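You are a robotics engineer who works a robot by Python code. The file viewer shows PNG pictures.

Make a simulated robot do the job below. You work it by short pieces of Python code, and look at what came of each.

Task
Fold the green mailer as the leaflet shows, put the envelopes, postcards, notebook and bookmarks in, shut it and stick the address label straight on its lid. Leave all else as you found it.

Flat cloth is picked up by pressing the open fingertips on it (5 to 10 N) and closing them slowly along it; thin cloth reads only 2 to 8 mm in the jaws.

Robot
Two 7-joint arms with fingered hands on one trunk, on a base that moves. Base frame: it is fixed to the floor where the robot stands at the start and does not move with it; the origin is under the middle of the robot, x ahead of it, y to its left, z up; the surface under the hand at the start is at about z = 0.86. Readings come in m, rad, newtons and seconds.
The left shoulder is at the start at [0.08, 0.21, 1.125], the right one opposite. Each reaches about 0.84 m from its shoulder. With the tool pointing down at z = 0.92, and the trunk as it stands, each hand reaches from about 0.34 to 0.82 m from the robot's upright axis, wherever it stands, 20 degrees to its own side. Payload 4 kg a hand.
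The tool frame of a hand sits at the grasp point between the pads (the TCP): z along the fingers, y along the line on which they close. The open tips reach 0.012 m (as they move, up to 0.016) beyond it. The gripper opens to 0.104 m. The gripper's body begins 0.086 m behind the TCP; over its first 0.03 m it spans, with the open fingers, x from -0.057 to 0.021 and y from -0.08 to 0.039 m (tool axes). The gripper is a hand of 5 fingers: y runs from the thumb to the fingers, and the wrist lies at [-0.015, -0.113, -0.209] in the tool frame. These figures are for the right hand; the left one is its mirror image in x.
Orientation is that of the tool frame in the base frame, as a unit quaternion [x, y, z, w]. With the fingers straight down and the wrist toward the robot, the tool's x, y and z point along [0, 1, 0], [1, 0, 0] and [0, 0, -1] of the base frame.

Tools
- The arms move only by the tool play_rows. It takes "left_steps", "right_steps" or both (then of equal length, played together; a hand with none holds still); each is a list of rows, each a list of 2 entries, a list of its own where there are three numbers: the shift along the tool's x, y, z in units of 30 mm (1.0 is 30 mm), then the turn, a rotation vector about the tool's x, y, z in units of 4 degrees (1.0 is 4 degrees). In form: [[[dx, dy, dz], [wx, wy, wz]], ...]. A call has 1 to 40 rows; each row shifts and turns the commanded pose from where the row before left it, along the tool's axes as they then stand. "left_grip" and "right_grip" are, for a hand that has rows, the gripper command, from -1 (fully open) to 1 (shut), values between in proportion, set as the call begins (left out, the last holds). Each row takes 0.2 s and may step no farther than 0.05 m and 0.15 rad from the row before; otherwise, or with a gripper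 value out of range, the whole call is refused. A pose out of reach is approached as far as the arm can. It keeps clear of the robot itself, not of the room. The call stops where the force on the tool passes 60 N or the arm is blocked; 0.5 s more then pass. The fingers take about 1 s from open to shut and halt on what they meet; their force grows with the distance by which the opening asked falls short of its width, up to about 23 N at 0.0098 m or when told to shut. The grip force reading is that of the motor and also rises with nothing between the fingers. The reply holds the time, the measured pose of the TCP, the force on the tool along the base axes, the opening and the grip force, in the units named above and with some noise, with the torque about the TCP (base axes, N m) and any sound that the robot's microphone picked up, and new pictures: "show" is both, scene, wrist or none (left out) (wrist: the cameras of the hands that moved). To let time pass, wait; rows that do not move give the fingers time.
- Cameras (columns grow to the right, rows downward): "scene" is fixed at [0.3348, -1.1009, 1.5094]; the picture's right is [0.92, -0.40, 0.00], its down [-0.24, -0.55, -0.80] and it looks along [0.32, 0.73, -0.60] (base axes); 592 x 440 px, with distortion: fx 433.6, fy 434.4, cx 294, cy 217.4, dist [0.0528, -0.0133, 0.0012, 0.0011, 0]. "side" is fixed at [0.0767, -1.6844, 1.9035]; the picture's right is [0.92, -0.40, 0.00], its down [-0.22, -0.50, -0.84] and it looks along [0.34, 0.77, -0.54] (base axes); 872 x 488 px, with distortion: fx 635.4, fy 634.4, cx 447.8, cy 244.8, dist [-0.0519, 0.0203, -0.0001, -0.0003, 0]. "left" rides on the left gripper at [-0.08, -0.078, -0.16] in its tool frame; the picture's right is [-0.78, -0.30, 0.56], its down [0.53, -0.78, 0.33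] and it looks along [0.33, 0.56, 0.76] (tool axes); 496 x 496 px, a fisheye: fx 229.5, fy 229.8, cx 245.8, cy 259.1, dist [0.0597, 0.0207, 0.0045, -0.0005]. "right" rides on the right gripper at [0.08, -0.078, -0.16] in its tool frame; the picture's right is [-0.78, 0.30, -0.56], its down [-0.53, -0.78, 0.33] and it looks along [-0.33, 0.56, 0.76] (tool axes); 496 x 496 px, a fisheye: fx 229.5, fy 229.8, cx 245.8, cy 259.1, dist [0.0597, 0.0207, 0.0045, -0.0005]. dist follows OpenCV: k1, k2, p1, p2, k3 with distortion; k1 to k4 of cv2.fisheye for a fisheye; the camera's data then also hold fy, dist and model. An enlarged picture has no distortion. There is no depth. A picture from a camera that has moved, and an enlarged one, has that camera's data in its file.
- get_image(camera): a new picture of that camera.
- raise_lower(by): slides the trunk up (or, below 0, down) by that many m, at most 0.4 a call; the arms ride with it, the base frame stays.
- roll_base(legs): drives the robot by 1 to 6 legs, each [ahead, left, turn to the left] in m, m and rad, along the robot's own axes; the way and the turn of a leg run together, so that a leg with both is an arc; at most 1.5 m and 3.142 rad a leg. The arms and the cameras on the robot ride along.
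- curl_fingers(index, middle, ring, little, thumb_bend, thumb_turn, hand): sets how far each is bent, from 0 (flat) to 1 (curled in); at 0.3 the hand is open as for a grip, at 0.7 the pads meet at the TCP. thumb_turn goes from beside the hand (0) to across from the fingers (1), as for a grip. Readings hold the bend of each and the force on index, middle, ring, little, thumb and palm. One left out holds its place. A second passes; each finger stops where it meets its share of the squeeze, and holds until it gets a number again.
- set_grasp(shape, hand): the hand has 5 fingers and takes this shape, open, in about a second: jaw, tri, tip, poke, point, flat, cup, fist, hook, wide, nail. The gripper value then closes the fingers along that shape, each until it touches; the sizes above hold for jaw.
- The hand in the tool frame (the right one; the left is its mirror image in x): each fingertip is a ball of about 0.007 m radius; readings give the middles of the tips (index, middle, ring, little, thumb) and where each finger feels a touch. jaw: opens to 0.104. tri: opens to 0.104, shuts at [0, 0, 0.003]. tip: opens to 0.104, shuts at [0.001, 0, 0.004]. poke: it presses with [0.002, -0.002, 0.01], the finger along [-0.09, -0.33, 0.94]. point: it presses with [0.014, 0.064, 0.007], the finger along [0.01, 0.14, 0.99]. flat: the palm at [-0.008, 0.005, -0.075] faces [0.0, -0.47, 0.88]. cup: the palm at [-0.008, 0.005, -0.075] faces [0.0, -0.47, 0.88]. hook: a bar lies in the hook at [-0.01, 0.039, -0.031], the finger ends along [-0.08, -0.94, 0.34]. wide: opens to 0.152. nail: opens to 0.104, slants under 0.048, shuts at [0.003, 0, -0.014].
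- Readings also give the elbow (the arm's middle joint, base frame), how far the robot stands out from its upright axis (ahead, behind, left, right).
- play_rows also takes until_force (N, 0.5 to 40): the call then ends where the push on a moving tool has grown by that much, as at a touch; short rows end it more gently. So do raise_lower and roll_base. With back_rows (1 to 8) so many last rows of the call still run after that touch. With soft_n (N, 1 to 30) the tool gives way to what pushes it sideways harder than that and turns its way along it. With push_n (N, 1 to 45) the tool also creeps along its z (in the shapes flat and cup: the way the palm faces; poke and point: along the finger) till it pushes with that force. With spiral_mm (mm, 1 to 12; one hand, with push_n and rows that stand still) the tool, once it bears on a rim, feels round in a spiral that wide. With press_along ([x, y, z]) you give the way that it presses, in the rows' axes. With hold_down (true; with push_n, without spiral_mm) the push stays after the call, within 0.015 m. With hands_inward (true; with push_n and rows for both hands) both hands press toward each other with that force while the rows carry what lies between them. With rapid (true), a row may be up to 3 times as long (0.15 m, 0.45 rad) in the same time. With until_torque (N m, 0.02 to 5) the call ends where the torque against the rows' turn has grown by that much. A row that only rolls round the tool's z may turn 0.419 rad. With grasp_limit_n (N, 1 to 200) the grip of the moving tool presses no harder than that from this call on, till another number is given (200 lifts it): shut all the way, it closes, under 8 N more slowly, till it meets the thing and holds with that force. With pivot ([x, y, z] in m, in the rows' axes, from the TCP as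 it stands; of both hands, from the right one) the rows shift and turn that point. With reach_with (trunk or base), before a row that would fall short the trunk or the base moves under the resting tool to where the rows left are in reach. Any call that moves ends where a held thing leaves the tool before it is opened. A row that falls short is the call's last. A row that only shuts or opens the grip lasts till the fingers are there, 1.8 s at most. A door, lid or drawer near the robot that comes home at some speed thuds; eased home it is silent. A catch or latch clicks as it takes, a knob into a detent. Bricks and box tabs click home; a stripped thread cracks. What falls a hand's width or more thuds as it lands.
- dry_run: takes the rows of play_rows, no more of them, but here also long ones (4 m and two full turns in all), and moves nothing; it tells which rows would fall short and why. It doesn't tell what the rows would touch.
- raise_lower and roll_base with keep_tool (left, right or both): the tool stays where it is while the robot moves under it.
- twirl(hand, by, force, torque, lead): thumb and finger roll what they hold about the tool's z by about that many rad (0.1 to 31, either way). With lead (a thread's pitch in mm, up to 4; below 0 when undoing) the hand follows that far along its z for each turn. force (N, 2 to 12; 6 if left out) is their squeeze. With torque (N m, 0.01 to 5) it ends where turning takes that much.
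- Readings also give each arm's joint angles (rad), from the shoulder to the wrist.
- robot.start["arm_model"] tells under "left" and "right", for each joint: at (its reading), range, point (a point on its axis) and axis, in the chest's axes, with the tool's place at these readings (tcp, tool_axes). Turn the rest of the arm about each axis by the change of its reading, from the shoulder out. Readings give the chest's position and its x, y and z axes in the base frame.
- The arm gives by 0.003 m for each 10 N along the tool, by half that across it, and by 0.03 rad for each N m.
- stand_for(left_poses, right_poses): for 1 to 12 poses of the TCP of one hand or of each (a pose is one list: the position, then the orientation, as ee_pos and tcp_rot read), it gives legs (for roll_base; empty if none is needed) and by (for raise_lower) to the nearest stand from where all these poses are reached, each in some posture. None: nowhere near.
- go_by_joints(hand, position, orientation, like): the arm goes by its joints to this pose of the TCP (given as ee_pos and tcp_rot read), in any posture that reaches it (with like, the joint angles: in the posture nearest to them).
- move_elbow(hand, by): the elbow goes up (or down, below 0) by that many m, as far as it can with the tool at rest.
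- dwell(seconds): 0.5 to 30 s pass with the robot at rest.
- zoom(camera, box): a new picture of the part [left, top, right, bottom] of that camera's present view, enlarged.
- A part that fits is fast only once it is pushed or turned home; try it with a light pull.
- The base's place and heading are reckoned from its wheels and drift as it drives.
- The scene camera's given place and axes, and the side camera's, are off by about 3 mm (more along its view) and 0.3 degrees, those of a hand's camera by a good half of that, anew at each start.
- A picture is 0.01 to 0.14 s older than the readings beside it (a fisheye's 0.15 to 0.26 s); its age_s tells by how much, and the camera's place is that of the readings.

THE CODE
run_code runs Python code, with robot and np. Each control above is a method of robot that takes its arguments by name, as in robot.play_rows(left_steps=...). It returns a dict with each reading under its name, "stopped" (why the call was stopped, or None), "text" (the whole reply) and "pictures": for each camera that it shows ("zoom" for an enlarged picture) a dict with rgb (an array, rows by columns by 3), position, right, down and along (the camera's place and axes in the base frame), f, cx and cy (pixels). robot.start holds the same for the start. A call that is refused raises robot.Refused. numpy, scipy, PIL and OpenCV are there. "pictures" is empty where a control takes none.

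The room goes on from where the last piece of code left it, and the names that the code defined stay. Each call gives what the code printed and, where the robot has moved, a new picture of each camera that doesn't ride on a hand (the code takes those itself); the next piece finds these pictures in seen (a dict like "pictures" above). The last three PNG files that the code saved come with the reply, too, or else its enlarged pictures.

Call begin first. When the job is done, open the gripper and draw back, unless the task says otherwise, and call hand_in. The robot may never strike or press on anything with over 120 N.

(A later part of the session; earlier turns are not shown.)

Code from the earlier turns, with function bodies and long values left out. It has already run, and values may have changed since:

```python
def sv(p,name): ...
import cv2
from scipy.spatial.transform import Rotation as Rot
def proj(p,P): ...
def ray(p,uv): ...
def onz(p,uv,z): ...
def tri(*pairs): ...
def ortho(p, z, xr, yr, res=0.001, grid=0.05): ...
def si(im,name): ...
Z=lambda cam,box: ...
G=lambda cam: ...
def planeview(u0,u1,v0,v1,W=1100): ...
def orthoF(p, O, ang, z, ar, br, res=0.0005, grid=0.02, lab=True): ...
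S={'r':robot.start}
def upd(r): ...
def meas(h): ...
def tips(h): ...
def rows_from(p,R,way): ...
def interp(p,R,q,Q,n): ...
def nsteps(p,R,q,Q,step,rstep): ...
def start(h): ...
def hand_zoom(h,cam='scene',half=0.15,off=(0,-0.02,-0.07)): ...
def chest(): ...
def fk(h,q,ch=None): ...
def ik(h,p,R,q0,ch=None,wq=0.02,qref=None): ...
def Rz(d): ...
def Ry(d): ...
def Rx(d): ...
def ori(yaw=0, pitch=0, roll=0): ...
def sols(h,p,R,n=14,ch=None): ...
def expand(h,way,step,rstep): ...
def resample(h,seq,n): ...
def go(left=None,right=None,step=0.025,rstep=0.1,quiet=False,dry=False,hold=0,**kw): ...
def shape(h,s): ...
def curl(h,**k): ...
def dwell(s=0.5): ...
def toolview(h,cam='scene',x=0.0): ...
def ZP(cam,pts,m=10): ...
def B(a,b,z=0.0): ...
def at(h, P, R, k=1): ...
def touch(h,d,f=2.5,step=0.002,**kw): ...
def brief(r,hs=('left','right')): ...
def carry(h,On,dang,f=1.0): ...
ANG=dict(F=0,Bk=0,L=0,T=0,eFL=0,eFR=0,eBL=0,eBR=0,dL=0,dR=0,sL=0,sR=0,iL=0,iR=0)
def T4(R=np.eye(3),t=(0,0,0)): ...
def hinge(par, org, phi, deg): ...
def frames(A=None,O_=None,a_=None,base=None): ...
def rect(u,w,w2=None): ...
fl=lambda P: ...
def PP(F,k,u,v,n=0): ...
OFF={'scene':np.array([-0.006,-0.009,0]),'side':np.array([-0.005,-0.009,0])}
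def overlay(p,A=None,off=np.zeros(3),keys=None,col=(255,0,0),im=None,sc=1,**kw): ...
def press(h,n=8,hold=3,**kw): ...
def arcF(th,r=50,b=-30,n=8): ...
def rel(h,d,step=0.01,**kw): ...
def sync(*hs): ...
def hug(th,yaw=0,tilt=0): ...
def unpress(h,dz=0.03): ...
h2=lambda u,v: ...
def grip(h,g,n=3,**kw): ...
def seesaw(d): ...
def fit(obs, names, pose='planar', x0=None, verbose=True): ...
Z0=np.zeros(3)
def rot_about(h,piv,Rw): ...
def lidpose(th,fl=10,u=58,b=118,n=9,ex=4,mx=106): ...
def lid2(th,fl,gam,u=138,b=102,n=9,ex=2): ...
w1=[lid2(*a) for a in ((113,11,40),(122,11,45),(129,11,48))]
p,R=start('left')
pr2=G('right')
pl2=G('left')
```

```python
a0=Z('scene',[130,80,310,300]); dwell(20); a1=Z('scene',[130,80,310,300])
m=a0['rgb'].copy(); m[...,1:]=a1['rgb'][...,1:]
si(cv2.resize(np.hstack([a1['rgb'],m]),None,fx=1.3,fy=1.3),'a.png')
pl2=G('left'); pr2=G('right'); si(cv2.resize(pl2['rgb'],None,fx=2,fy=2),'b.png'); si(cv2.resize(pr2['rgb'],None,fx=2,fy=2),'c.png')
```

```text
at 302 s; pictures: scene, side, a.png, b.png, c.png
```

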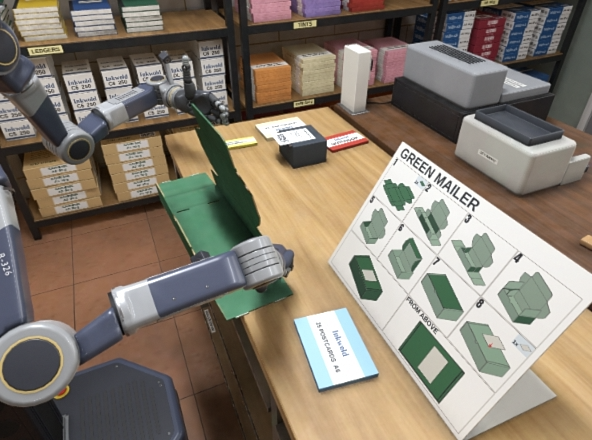

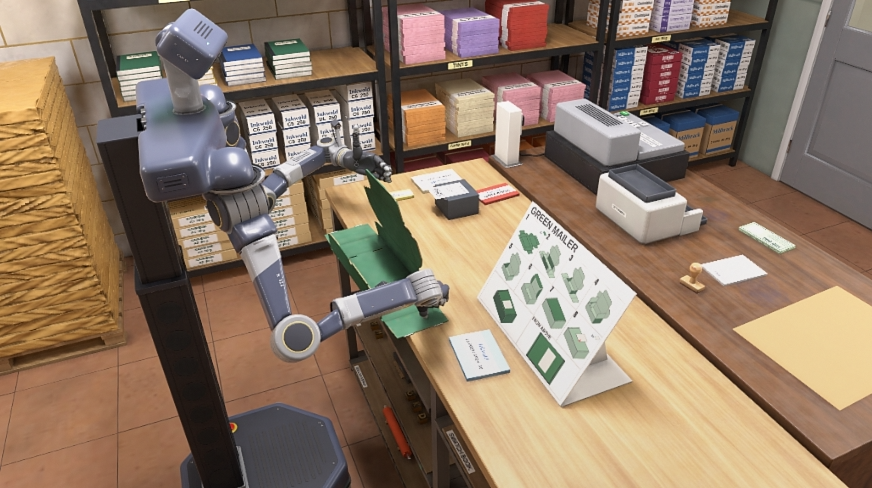

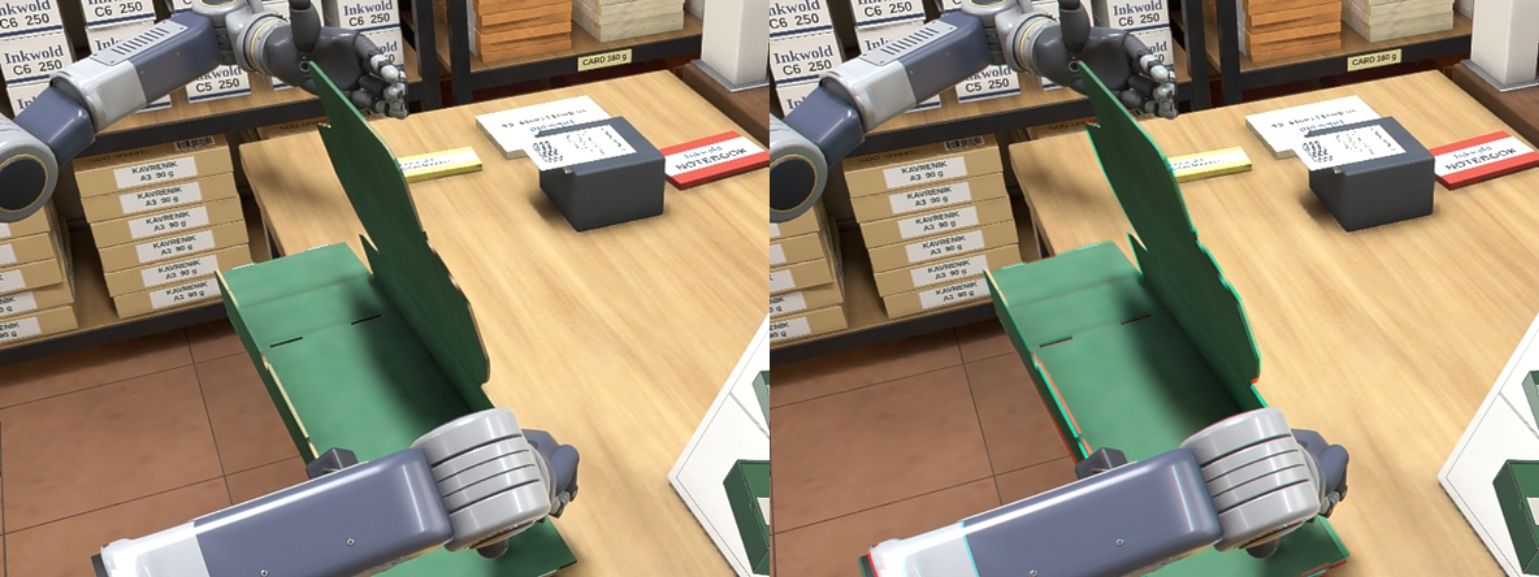

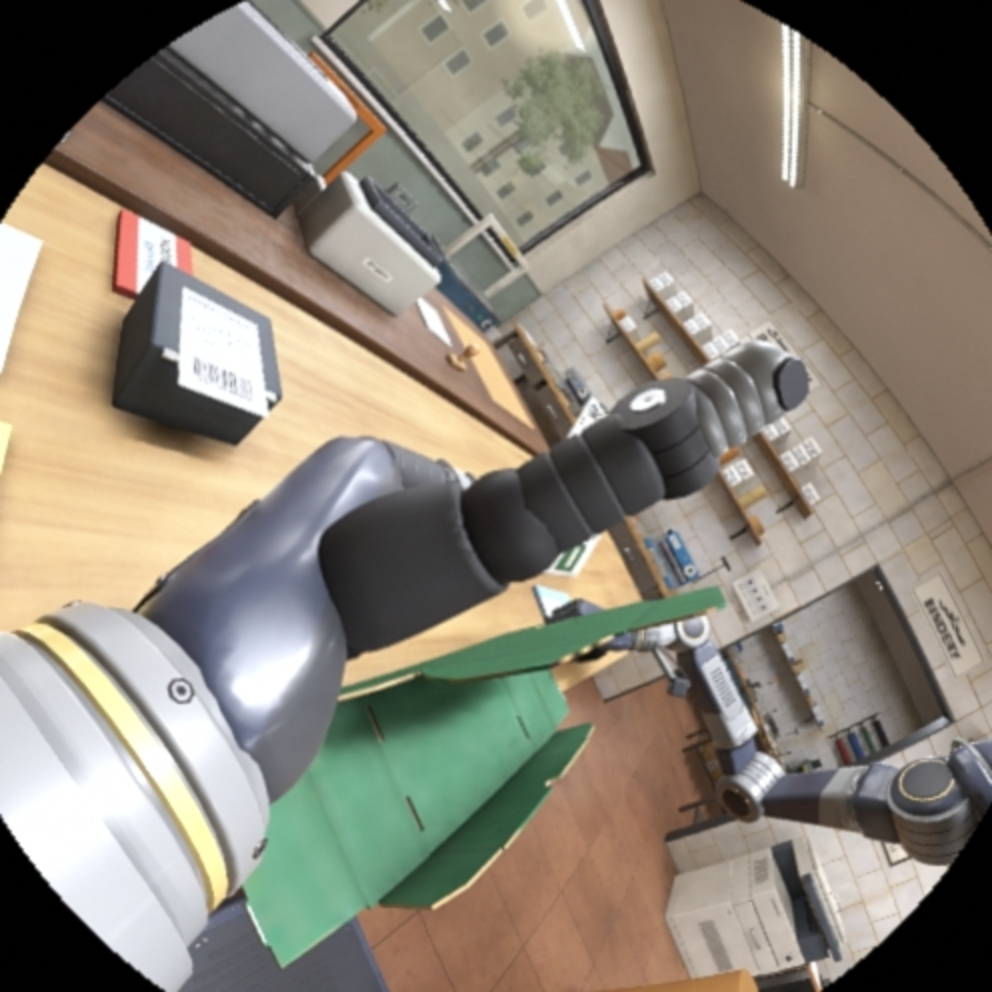

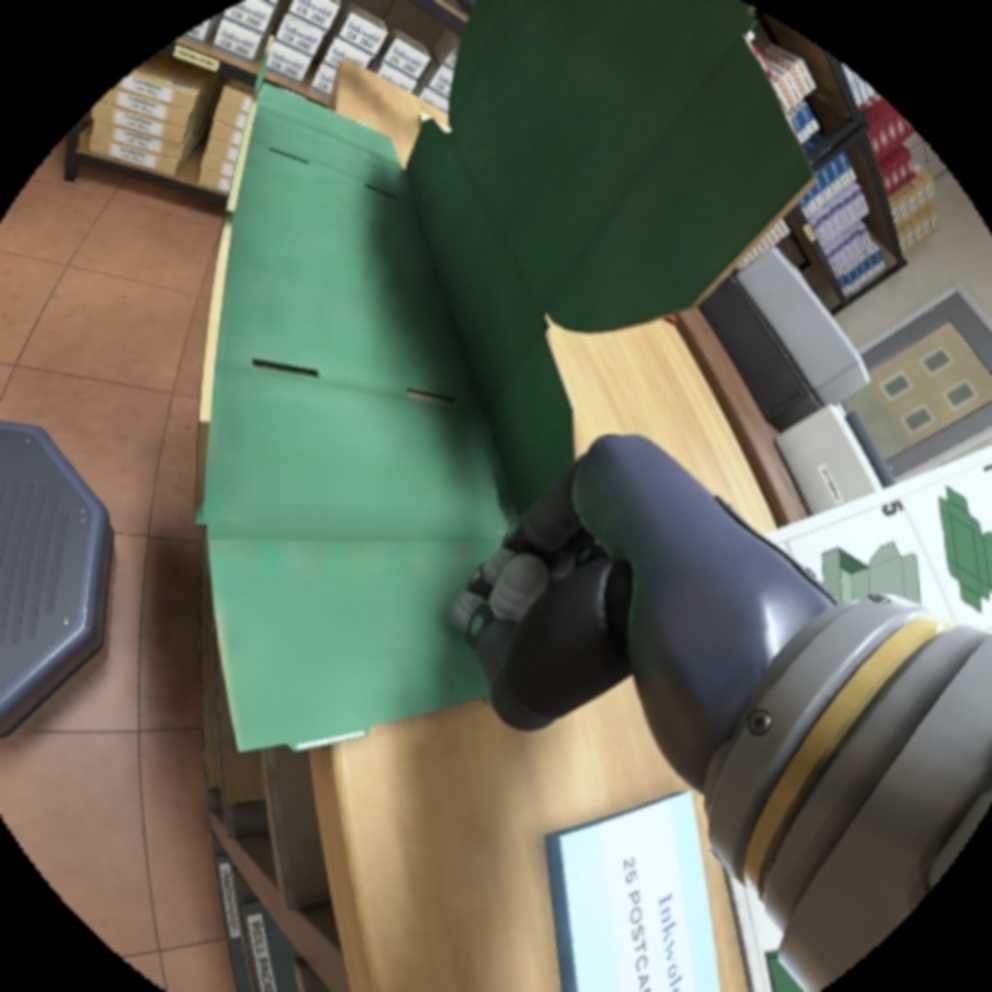

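```python
ANG.update(Bk=99,L=6,F=85)
x,F=fit([(pr2,2,Z0,[('base',-57,-115,252,361),('base',-25,-115,319,374),('base',25,-115,407,392),('base',57,-115,454,400),('base',-57,115,269,149),('base',-25,115,309,163),('iR',71,-72,239,750),('L',0,-111.5,549,315),('dR',64,121,812,176),('F',72,119,206,420)]),
(pl2,2,Z0,[('iL',71,72,282,968),('base',-57,115,424,831),('base',-25,115,408,797),('base',25,115,383,740),('base',57,115,370,708),('F',72,-119,503,850)])],['F','Bk','L'],'planar')
Ob=x[:2]/1000; ab=x[2]; ANG.update(F=x[3],Bk=x[4],L=x[5])
unpress('right',0.04)
p,R=start('right'); go(right=[(p+[-0.02,-0.02,0.07],R),([0.40,-0.50,1.0],ori(40,5))],quiet=True)
go(left=[([0.50,0.02,1.08],ori(-60,30)),([0.42,-0.02,1.02],ori(-40,5))],quiet=True)
shape('left','point'); shape('right','point'); r=dwell(0.5); print(r['left_fingertips'][0],r['right_fingertips'][0]); sync()
si(overlay(Z('side',[310,150,490,340]),off=OFF['side']),'a.png')
```

```text
pose [ 485.8 -275.5    5. ] {'F': 108.8, 'Bk': 98.7, 'L': 10.1} res [ -12.    16.   -10.2   13.5   -5.1   11.5   -1.8   13.1  -10.7    3.1
  -10.3    3.    -8.1   35.4   -3.9   11.4   -1.1    1.9   88.3 -161.6
   21.2    2.7    9.3    1.9    9.4    2.7   10.3    6.5    8.5    4.
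   -9.8  -31.7]
[-0.0137, 0.0589, 0.0033] [0.0127, 0.0628, 0.0]
at 317 s; pictures: scene, side, a.png
```

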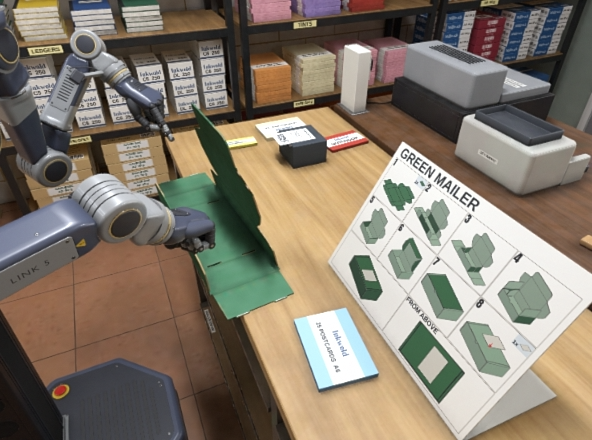

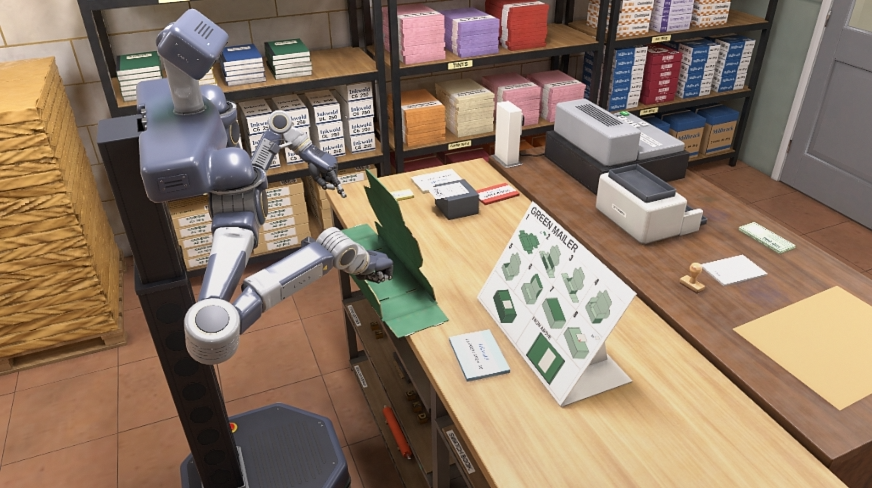

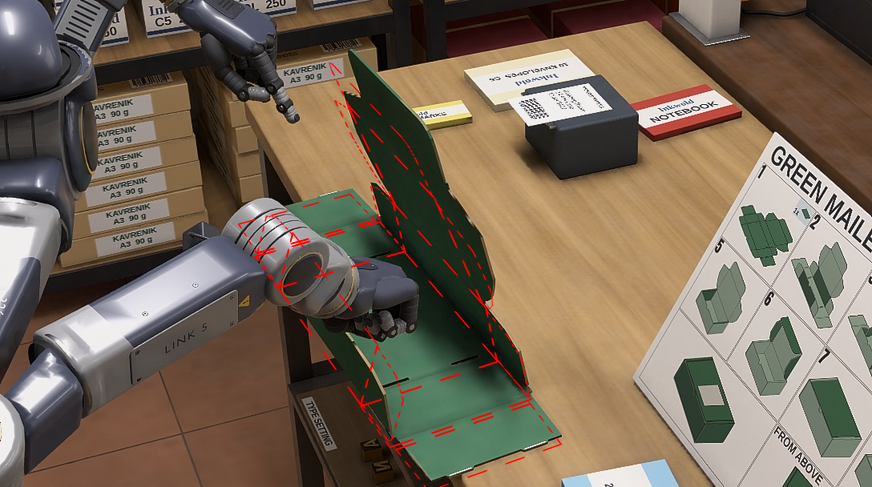

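```python
Ob=np.array([0.496,-0.26]); ab=4.5; ANG.update(Bk=99,L=6,F=85)
x,F=fit([(pr2,2,Z0,[('base',-57,-115,252,361),('base',-25,-115,319,374),('base',25,-115,407,392),('base',57,-115,454,400),('base',-57,115,269,149),('base',-25,115,309,163),('iR',71,-72,239,750),('L',0,-111.5,549,315),('dR',64,121,812,176),('F',72,119,232,213)]),
(pl2,2,Z0,[('iL',71,72,282,968),('base',-57,115,424,831),('base',-25,115,408,797),('base',25,115,383,740),('base',57,115,370,708),('F',72,-119,503,850)])],['F','Bk','L'],'planar')
Ob=x[:2]/1000; ab=x[2]; ANG.update(F=x[3],Bk=x[4],L=x[5])
RL=ori(-45,5); RR=ori(45,5)
wl=[at('left',B(-115,100,120),RL,0),at('left',B(-112,100,22),RL,0)]; wr=[at('right',B(-115,-100,120),RR,0),at('right',B(-112,-100,22),RR,0)]
go(left=wl,right=wr,dry=True)
```

```text
pose [ 491.4 -265.1    4.5] {'F': 85.6, 'Bk': 98.3, 'L': 6.6} res [ 0.3  0.7 -0.8 -0.6  0.7 -0.9  2.2  1.6 -0.5  0.8 -1.4  0.8 -1.3 -1.1
 -1.9  1.9 -2.9  3.5 -0.7  0.2  1.6  0.8 -1.2  0.1 -1.2 -0.2 -0.3  2.2
 -2.  -1.1  0.4 -1.9]
every row is in reach
left fingertips at the last pose, as now bent (base frame): [[0.372, -0.174, 0.883], [0.338, -0.108, 0.937], [0.347, -0.095, 0.943], [0.355, -0.086, 0.945], [0.347, -0.156, 0.91]]
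right fingertips at the last pose, as now bent (base frame): [[0.387, -0.373, 0.881], [0.351, -0.442, 0.933], [0.358, -0.456, 0.936], [0.367, -0.464, 0.942], [0.36, -0.394, 0.905]]
at 317 s; pictures: scene, side
```

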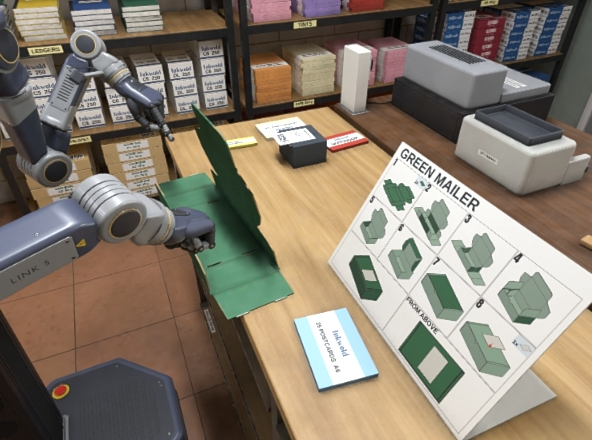

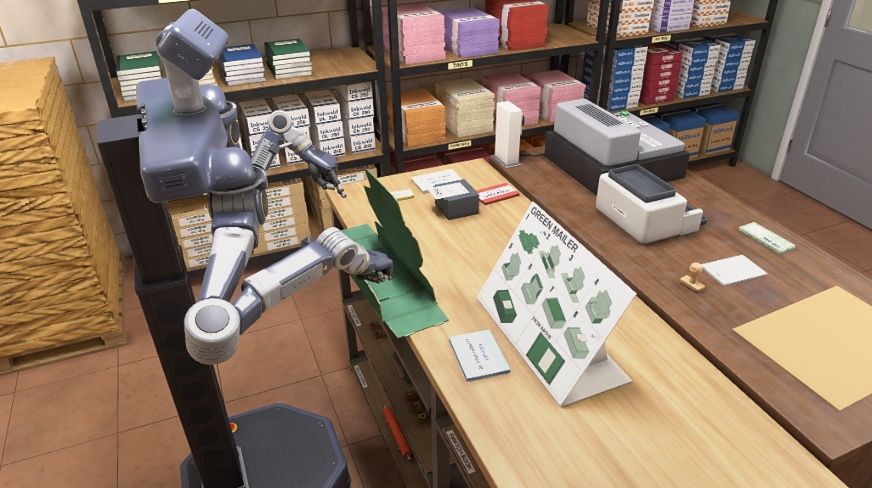

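```python
RL=ori(-22,28); RR=ori(22,28)
wl=[at('left',B(-120,90,130),RL,0),at('left',B(-110,90,20),RL,0)]; wr=[at('right',B(-120,-90,130),RR,0),at('right',B(-110,-90,20),RR,0)]
go(left=wl,right=wr,dry=True)
```

```text
left hand would fall short: row 7 (row 7: joint 2 at its end (1 is at the shoulder); short by 0.021 m and 0.07 rad; another posture of the arm reaches the last pose; with reach_with the robot looks for a place from which the rows are in reach)
right hand would fall short: row 5, 6, 7, 8, 9, 10, 11, 12 (row 5: joint 1, 3 at its end (1 is at the shoulder); short by 0.02 m and 0.087 rad; another posture of the arm reaches the last pose; with reach_with the robot looks for a place from which the rows are in reach)
left fingertips at the last pose, as now bent (base frame): [[0.375, -0.184, 0.881], [0.303, -0.13, 0.903], [0.305, -0.115, 0.907], [0.307, -0.103, 0.909], [0.337, -0.174, 0.894]]
right fingertips at the last pose, as now bent (base frame): [[0.389, -0.363, 0.88], [0.315, -0.418, 0.898], [0.316, -0.434, 0.899], [0.319, -0.446, 0.905], [0.349, -0.374, 0.889]]
at 317 s; pictures: scene, side
```

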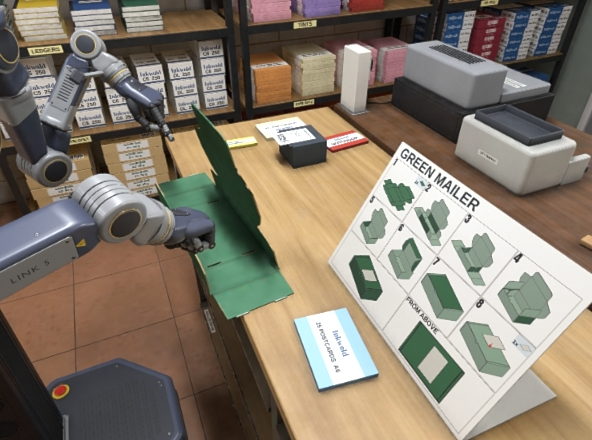

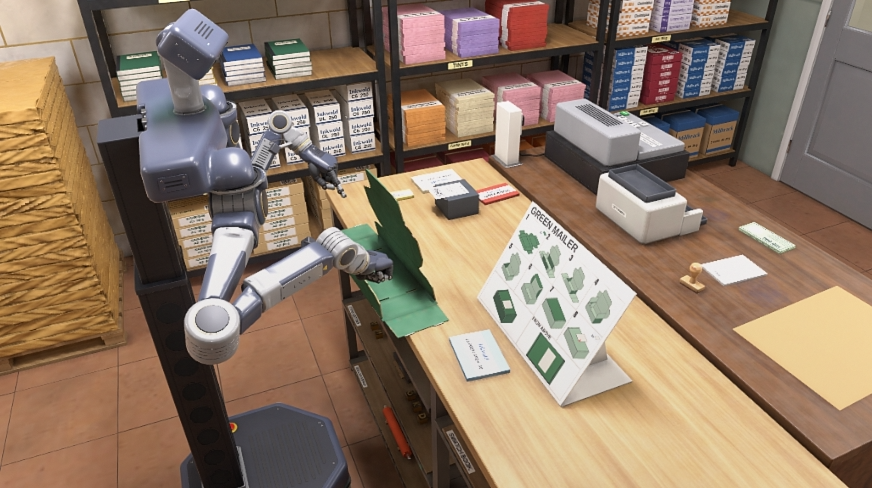

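```python
r=upd(robot.roll_base(legs=[[-0.10,0,0]])); sync(); print(r['robot x, y, heading'])
go(left=wl,right=wr,dry=True)
go(left=wl[0],right=wr[0],quiet=True)
go(left=wl[1],right=wr[1],step=0.015,hold=1)
si(overlay(G('right'),sc=2),'c.png'); print(tips('left')[0],tips('right')[0])
```

```text
[-0.0389, -0.2603, -0.001]
right hand would fall short: row 8, 9, 10, 11 (row 8: joint 1, 3 at its end (1 is at the shoulder); short by 0.022 m and 0.0 rad; another posture of the arm reaches the last pose; with reach_with the robot looks for a place from which the rows are in reach)
left fingertips at the last pose, as now bent (base frame): [[0.375, -0.184, 0.88], [0.304, -0.13, 0.902], [0.305, -0.114, 0.907], [0.307, -0.102, 0.909], [0.337, -0.174, 0.894]]
right fingertips at the last pose, as now bent (base frame): [[0.389, -0.361, 0.881], [0.315, -0.416, 0.899], [0.317, -0.432, 0.901], [0.319, -0.444, 0.906], [0.349, -0.372, 0.89]]
t=322.6 stopped=
 left p=[0.325, -0.153, 0.9244] F=[-0.4, 0.5, 0.3] w=0.0001 ff=[0.0, 0.1, 0.0, 0.0, 0.1, 0.0]
 right p=[0.3362, -0.3963, 0.9357] F=[-0.5, 0.8, -0.3] w=0.0000 ff=[0.1, 0.1, 0.0, 0.0, 0.1, 0.0]
 right hand out of reach, approached as far as the arm can: row 3 (row 3: joint 3 at its end (1 is at the shoulder); short by 0.016 m and 0.0 rad)
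[ 0.36942571 -0.18580163  0.9492636 ] [ 0.38255621 -0.36379441  0.96569364]
at 323 s; pictures: scene, side, c.png
```

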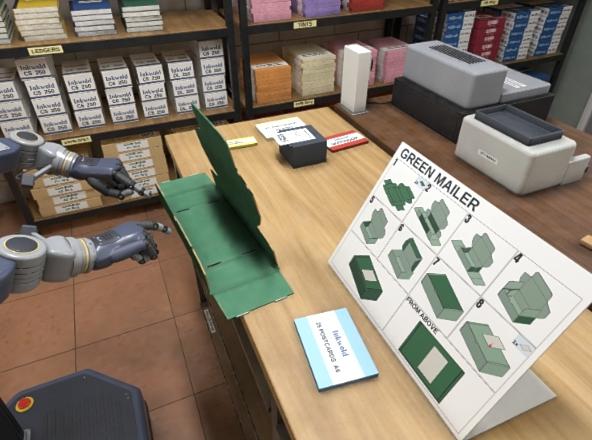

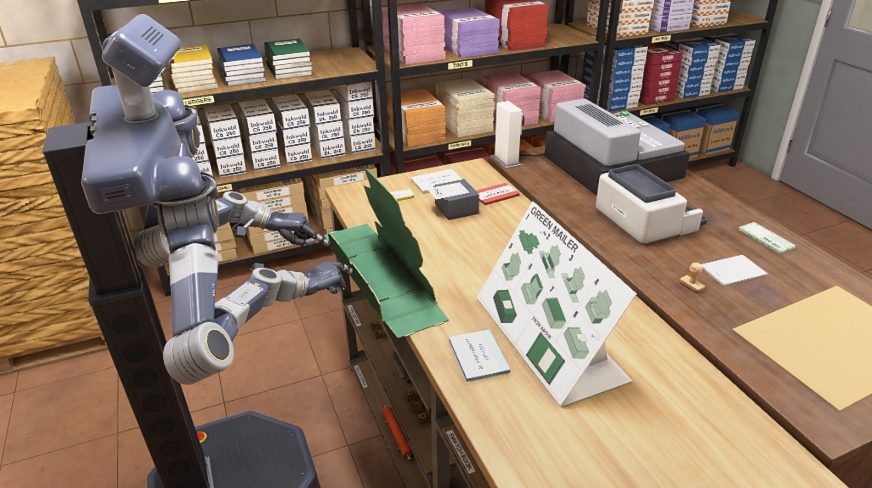

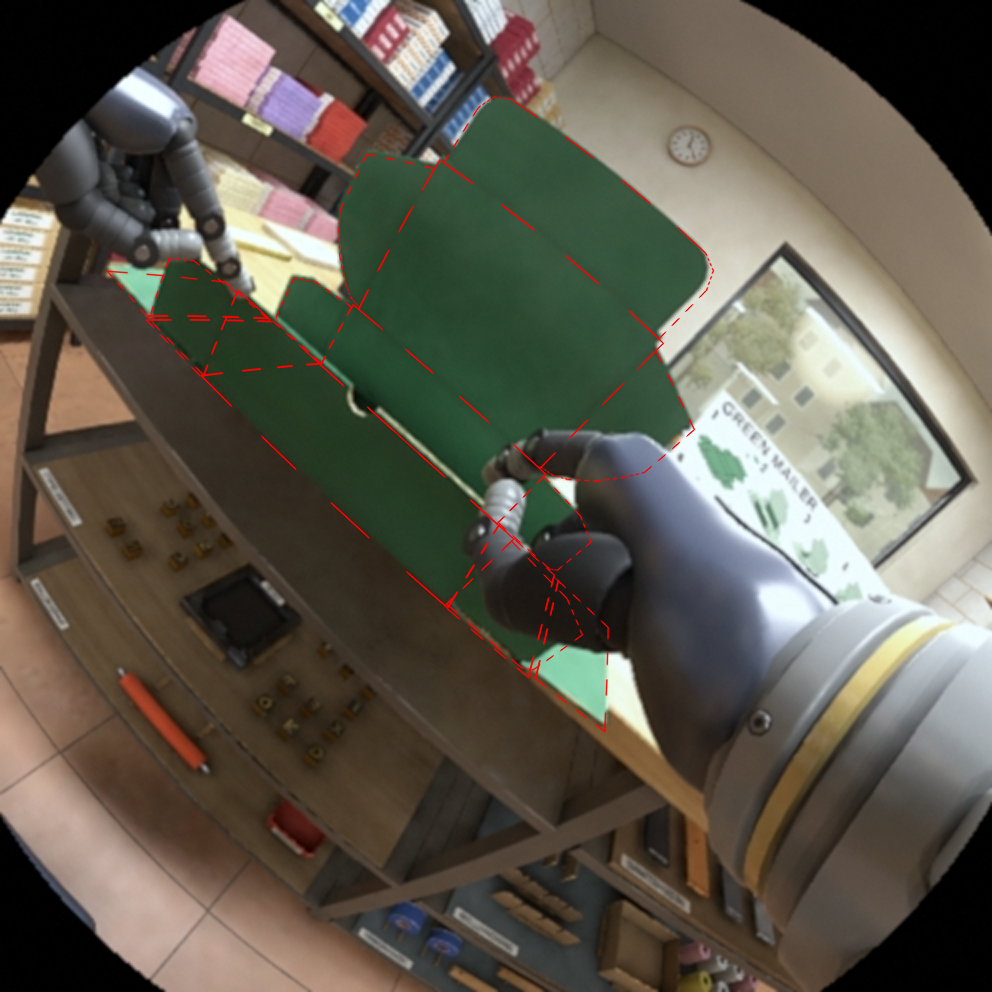

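```python
print(S['r']['right_joint angles'],S['r']['right_elbow'],S['r']['left_joint angles'],S['r']['left_elbow'],S['r']['chest position'])
for s in sols('right',*meas('right'),10): print(np.round(s[0],2),np.round(s[1],2),round(s[2],2))
r=upd(robot.move_elbow(hand='right',by=-0.15)); brief(r,['right']); print(r['right_joint angles'],r['right_elbow'])
```

```text
[1.651, 1.04, -2.562, 2.199, -0.714, -0.597, 1.456] [0.0086, -0.7355, 1.1342] [1.299, -0.965, -0.496, 2.183, 0.785, -1.19, -1.695] [-0.035, -0.2957, 1.1156] [-0.0371, -0.2614, 1.2725]
[-0.53 -0.65  0.35  2.19  0.51 -0.45 -0.32] [-0.13 -0.56  1.04] 0.37
[-0.14 -0.59  0.15  2.19  0.72 -0.59 -0.71] [-0.14 -0.49  1.03] 0.37
[-0.2  -0.59  0.18  2.19  0.7  -0.57 -0.66] [-0.14 -0.5   1.03] 0.37
[-0.14 -0.59  0.15  2.19  0.72 -0.59 -0.7 ] [-0.14 -0.49  1.03] 0.37
[ 0.4  -0.59 -0.15  2.19  0.82 -0.8  -1.04] [-0.13 -0.4   1.03] 0.37
[-1.07 -0.82  0.55  2.19 -0.21 -0.39  0.67] [-0.08 -0.67  1.08] 0.33
t=323.4 stopped=
 right p=[0.3359, -0.396, 0.936] F=[0.0, 0.7, 1.1] w=0.0000 ff=[0.1, 0.0, 0.0, 0.0, 0.0, 0.0]
 right hand out of reach, approached as far as the arm can: row 1
[1.763, 0.979, -2.562, 2.204, -0.627, -0.529, 1.285] [-0.02, -0.721, 1.1168]
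at 323 s; pictures: scene, side
```

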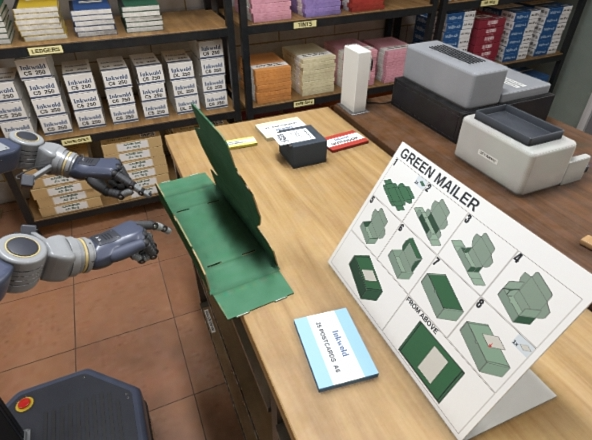

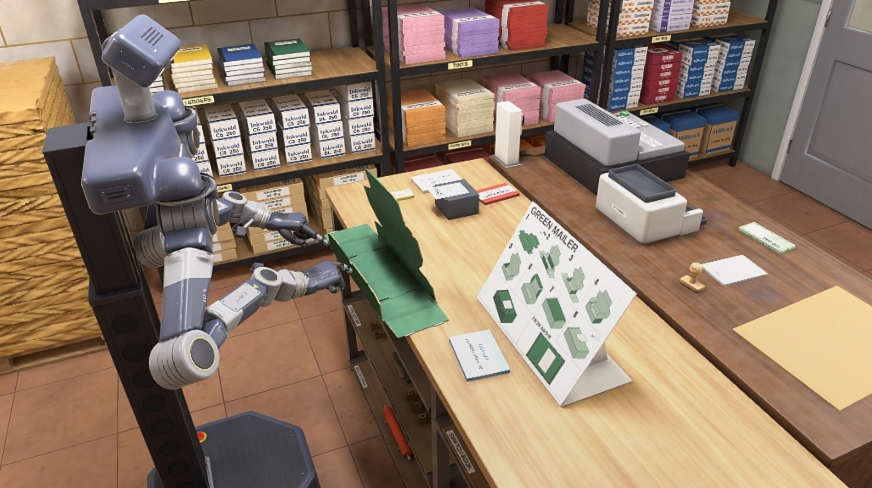

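```python
def quat(R): return Rot.from_matrix(R).as_quat().tolist()
NOM={'left':np.array([0.3,0.5,-0.2,1.5,0.4,-1.1,-0.3]),'right':np.array([0.3,0.5,-0.2,1.5,0.4,-1.1,-0.3])}
r=upd(robot.roll_base(legs=[[-0.12,0,0]])); sync(); print(r['robot x, y, heading'])
for h,w in (('left',wl),('right',wr)):
    print(h)
    for s in sols(h,*w[0],10): print(np.round(s[0],2),np.round(s[1],2),round(s[2],2))
```

```text
[-0.1578, -0.2622, -0.002]
left
[ 0.51 -0.14 -0.53  2.03  0.41 -0.87 -0.5 ] [-0.13 -0.07  0.98] 0.53
[-0.18 -0.12  0.11  2.03  0.39 -0.84 -0.39] [-0.13 -0.04  0.98] 0.53
[-0.09 -0.12  0.02  2.03  0.39 -0.84 -0.4 ] [-0.13 -0.05  0.98] 0.53
[-0.03 -0.12 -0.03  2.03  0.39 -0.84 -0.41] [-0.13 -0.05  0.98] 0.53
[-0.06 -0.12 -0.    2.03  0.39 -0.84 -0.41] [-0.13 -0.05  0.98] 0.53
[ 0.15 -0.12 -0.19  2.03  0.4  -0.85 -0.44] [-0.13 -0.05  0.98] 0.53
right
[-0.12 -0.08  0.17  1.98  0.53 -0.88 -0.54] [-0.12 -0.47  0.97] 0.58
[-0.04 -0.08  0.09  1.98  0.53 -0.88 -0.55] [-0.12 -0.47  0.97] 0.58
[-0.01 -0.08  0.07  1.98  0.53 -0.89 -0.55] [-0.12 -0.47  0.97] 0.58
[ 0.01 -0.08  0.05  1.98  0.53 -0.89 -0.55] [-0.12 -0.47  0.97] 0.58
[ 0.25 -0.08 -0.17  1.98  0.53 -0.9  -0.57] [-0.12 -0.46  0.97] 0.58
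[ 0.52 -0.08 -0.43  1.98  0.53 -0.91 -0.6 ] [-0.12 -0.46  0.97] 0.58
[ 1.76  0.32 -1.92  1.98 -2.67  0.73  2.97] [-0.12 -0.57  0.99] 0.03
[ 1.52  0.62 -1.92  1.98 -2.83  0.61 -2.84] [-0.09 -0.65  1.03] 0.03
at 325 s; pictures: scene, side
```

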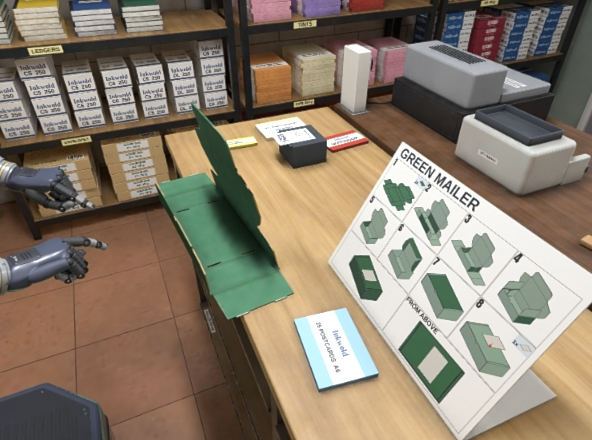

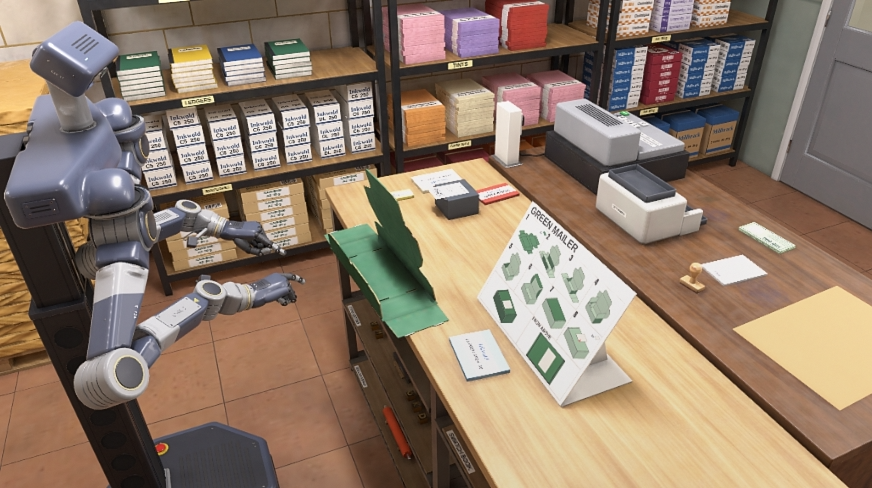

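```python
def repost(h,p,R,qn=None,do=True):
    qn=np.array([0.25,0.1,-0.2,1.7,0.45,-0.95,-0.5]) if qn is None else np.array(qn)
    q,e,er=ik(h,np.array(p),R,qn,qref=qn)
    q0=np.array(S['r'][h+'_joint angles'])
    P=np.array([fk(h,q0+(q-q0)*s)[0] for s in np.linspace(0,1,15)])
    print(h,np.round(q,2),round(e,4),'swing',np.round(P.min(0),2),np.round(P.max(0),2))
    if do:
        r=upd(robot.go_by_joints(hand=h,position=list(map(float,p)),orientation=quat(R),like=q.tolist())); sync(h); print(r['stopped'],r[h+'_joint angles'],r[h+'_ee_pos'])
repost('left',[0.25,-0.12,0.95],RL,do=False); repost('right',[0.25,-0.42,0.95],RR,do=False)
```

```text
left [ 0.22 -0.42 -0.07  2.18  0.67 -0.82 -0.77] 0.0 swing [ 0.18 -0.15  0.89] [ 0.25 -0.11  0.95]
right [ 0.26 -0.4  -0.01  2.16  0.76 -0.89 -0.85] 0.0 swing [ 0.22 -0.42  0.94] [ 0.36 -0.35  1.14]
at 325 s; pictures: none, as the robot has not moved
```

```python
repost('left',[0.25,-0.10,0.95],RL); repost('right',[0.22,-0.44,0.95],RR)
go(left=at('left',B(-115,90,20),RL,0),right=at('right',B(-115,-90,20),RR,0),hold=1); 
pr2=G('right'); si(overlay(pr2,sc=2),'c.png'); print(tips('left')[0],tips('right')[0]); print(S['r']['left_joint angles'],S['r']['right_joint angles'])
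```

```text
left [ 0.27 -0.4  -0.01  2.17  0.76 -0.89 -0.85] 0.0 swing [ 0.18 -0.15  0.89] [ 0.25 -0.09  0.95]
None [0.251, -0.408, 0.007, 2.169, 0.778, -0.883, -0.857] [0.2499, -0.0995, 0.9501]
right [ 0.3  -0.5   0.09  2.21  0.93 -0.95 -1.01] 0.0 swing [ 0.22 -0.44  0.94] [ 0.36 -0.35  1.14]
None [0.297, -0.501, 0.101, 2.215, 0.942, -0.948, -1.014] [0.2194, -0.4394, 0.9505]
t=335.7 stopped=
 left p=[0.3248, -0.1524, 0.856] F=[-0.1, 0.1, 1.1] w=0.0001 ff=[0.1, 0.0, 0.2, 0.0, 0.1, 0.1] err=[-0.3, -0.7, 0.7] mm 0.3 deg
 right p=[0.3388, -0.3984, 0.8496] F=[0.6, -0.3, 0.8] w=0.0000 ff=[0.1, 0.1, 0.1, 0.0, 0.1, 0.0] err=[1.6, -1.9, -0.9] mm 0.3 deg
[ 0.36921677 -0.18538119  0.88064106] [ 0.38563575 -0.36589869  0.87884393]
[0.187, -0.199, -0.202, 1.721, 0.663, -0.525, -0.798] [0.22, -0.148, -0.136, 1.667, 0.792, -0.593, -0.934]
at 336 s; pictures: scene, side, c.png
```

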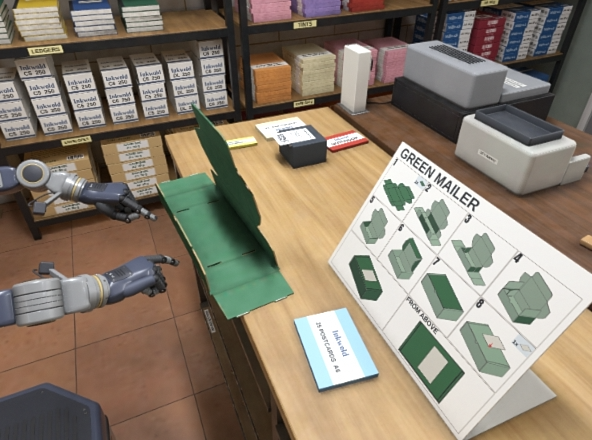

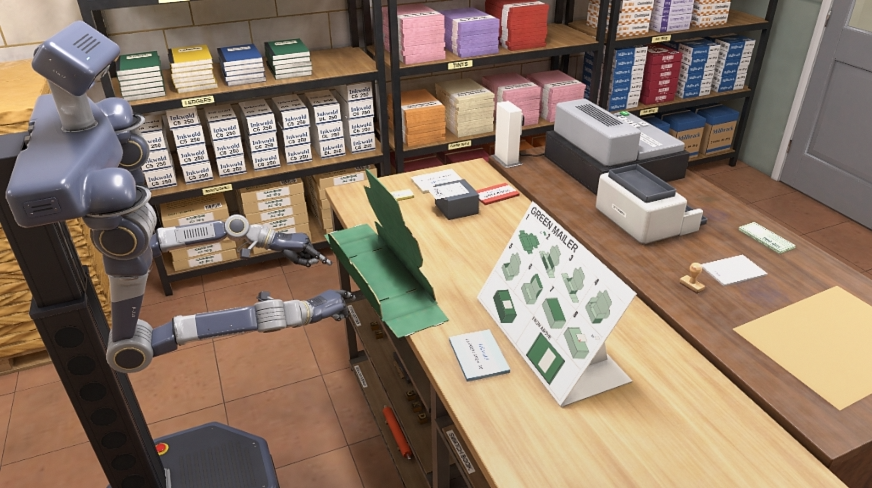

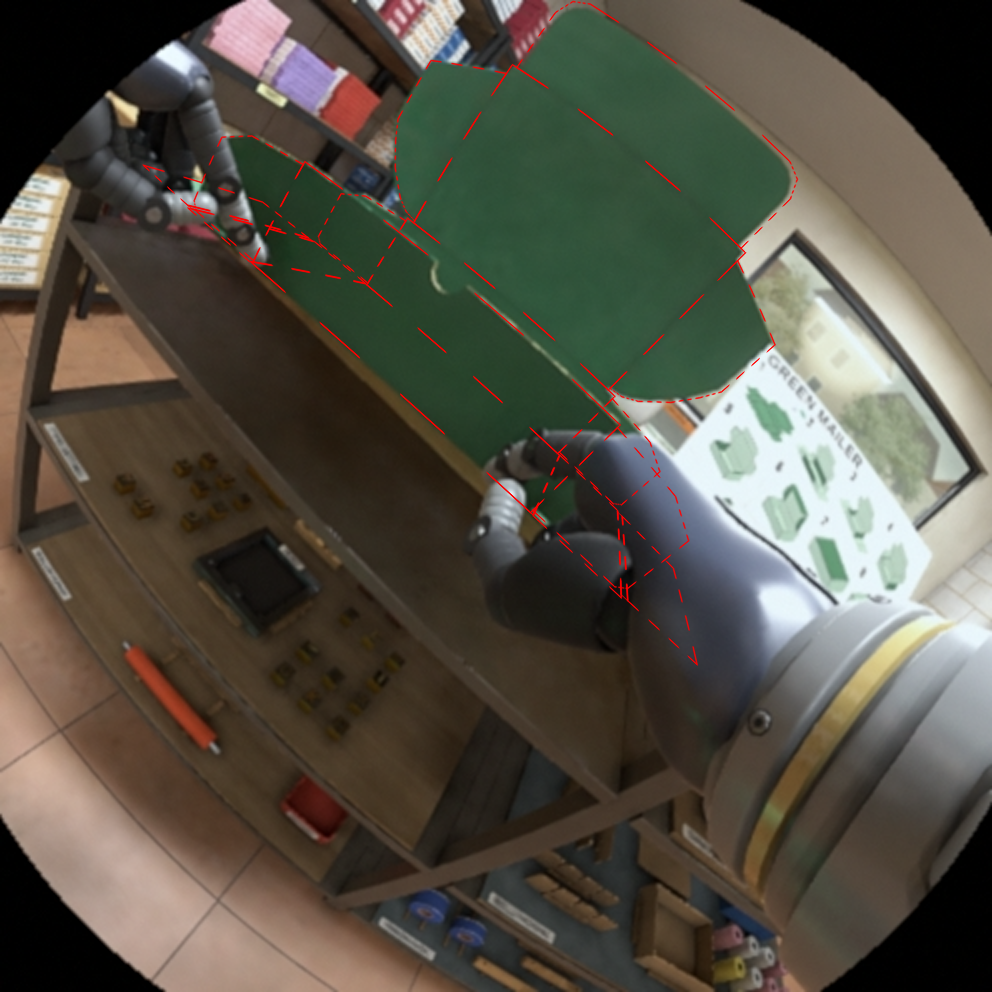

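```python
sync()
go(left=at('left',[0.432,-0.18,0.88],RL,0),right=at('right',[0.432,-0.36,0.88],RR,0),step=0.005,hold=2)
go(left=at('left',[0.39,-0.17,0.90],RL,0),right=at('right',[0.39,-0.37,0.90],RR,0),step=0.015,quiet=True)
go(left=at('left',[0.40,-0.08,1.04],ori(-30,5),0),right=at('right',[0.40,-0.46,1.04],ori(30,5),0),quiet=True,hold=2)
Ob=np.array([0.522,-0.263]); ab=0
pr2=G('right'); si(overlay(pr2,sc=2),'c.png'); pl2=G('left'); si(overlay(pl2,sc=2),'b.png')
```

```text
t=339.0 stopped=
 left p=[0.3885, -0.1471, 0.8529] F=[-0.28, -0.09, 0.16] w=0.0001 ff=[0.4, 0.1, 0.0, 0.0, 0.0, 0.0] err=[1.0, 0.1, -2.4] mm 0.2 deg
 right p=[0.3837, -0.3909, 0.8499] F=[-0.13, 0.18, 0.02] w=0.0000 ff=[0.0, 0.0, 0.0, 0.0, 0.1, 0.0] err=[-1.6, 1.6, -0.6] mm 0.4 deg
at 343 s; pictures: scene, side, c.png, b.png
```

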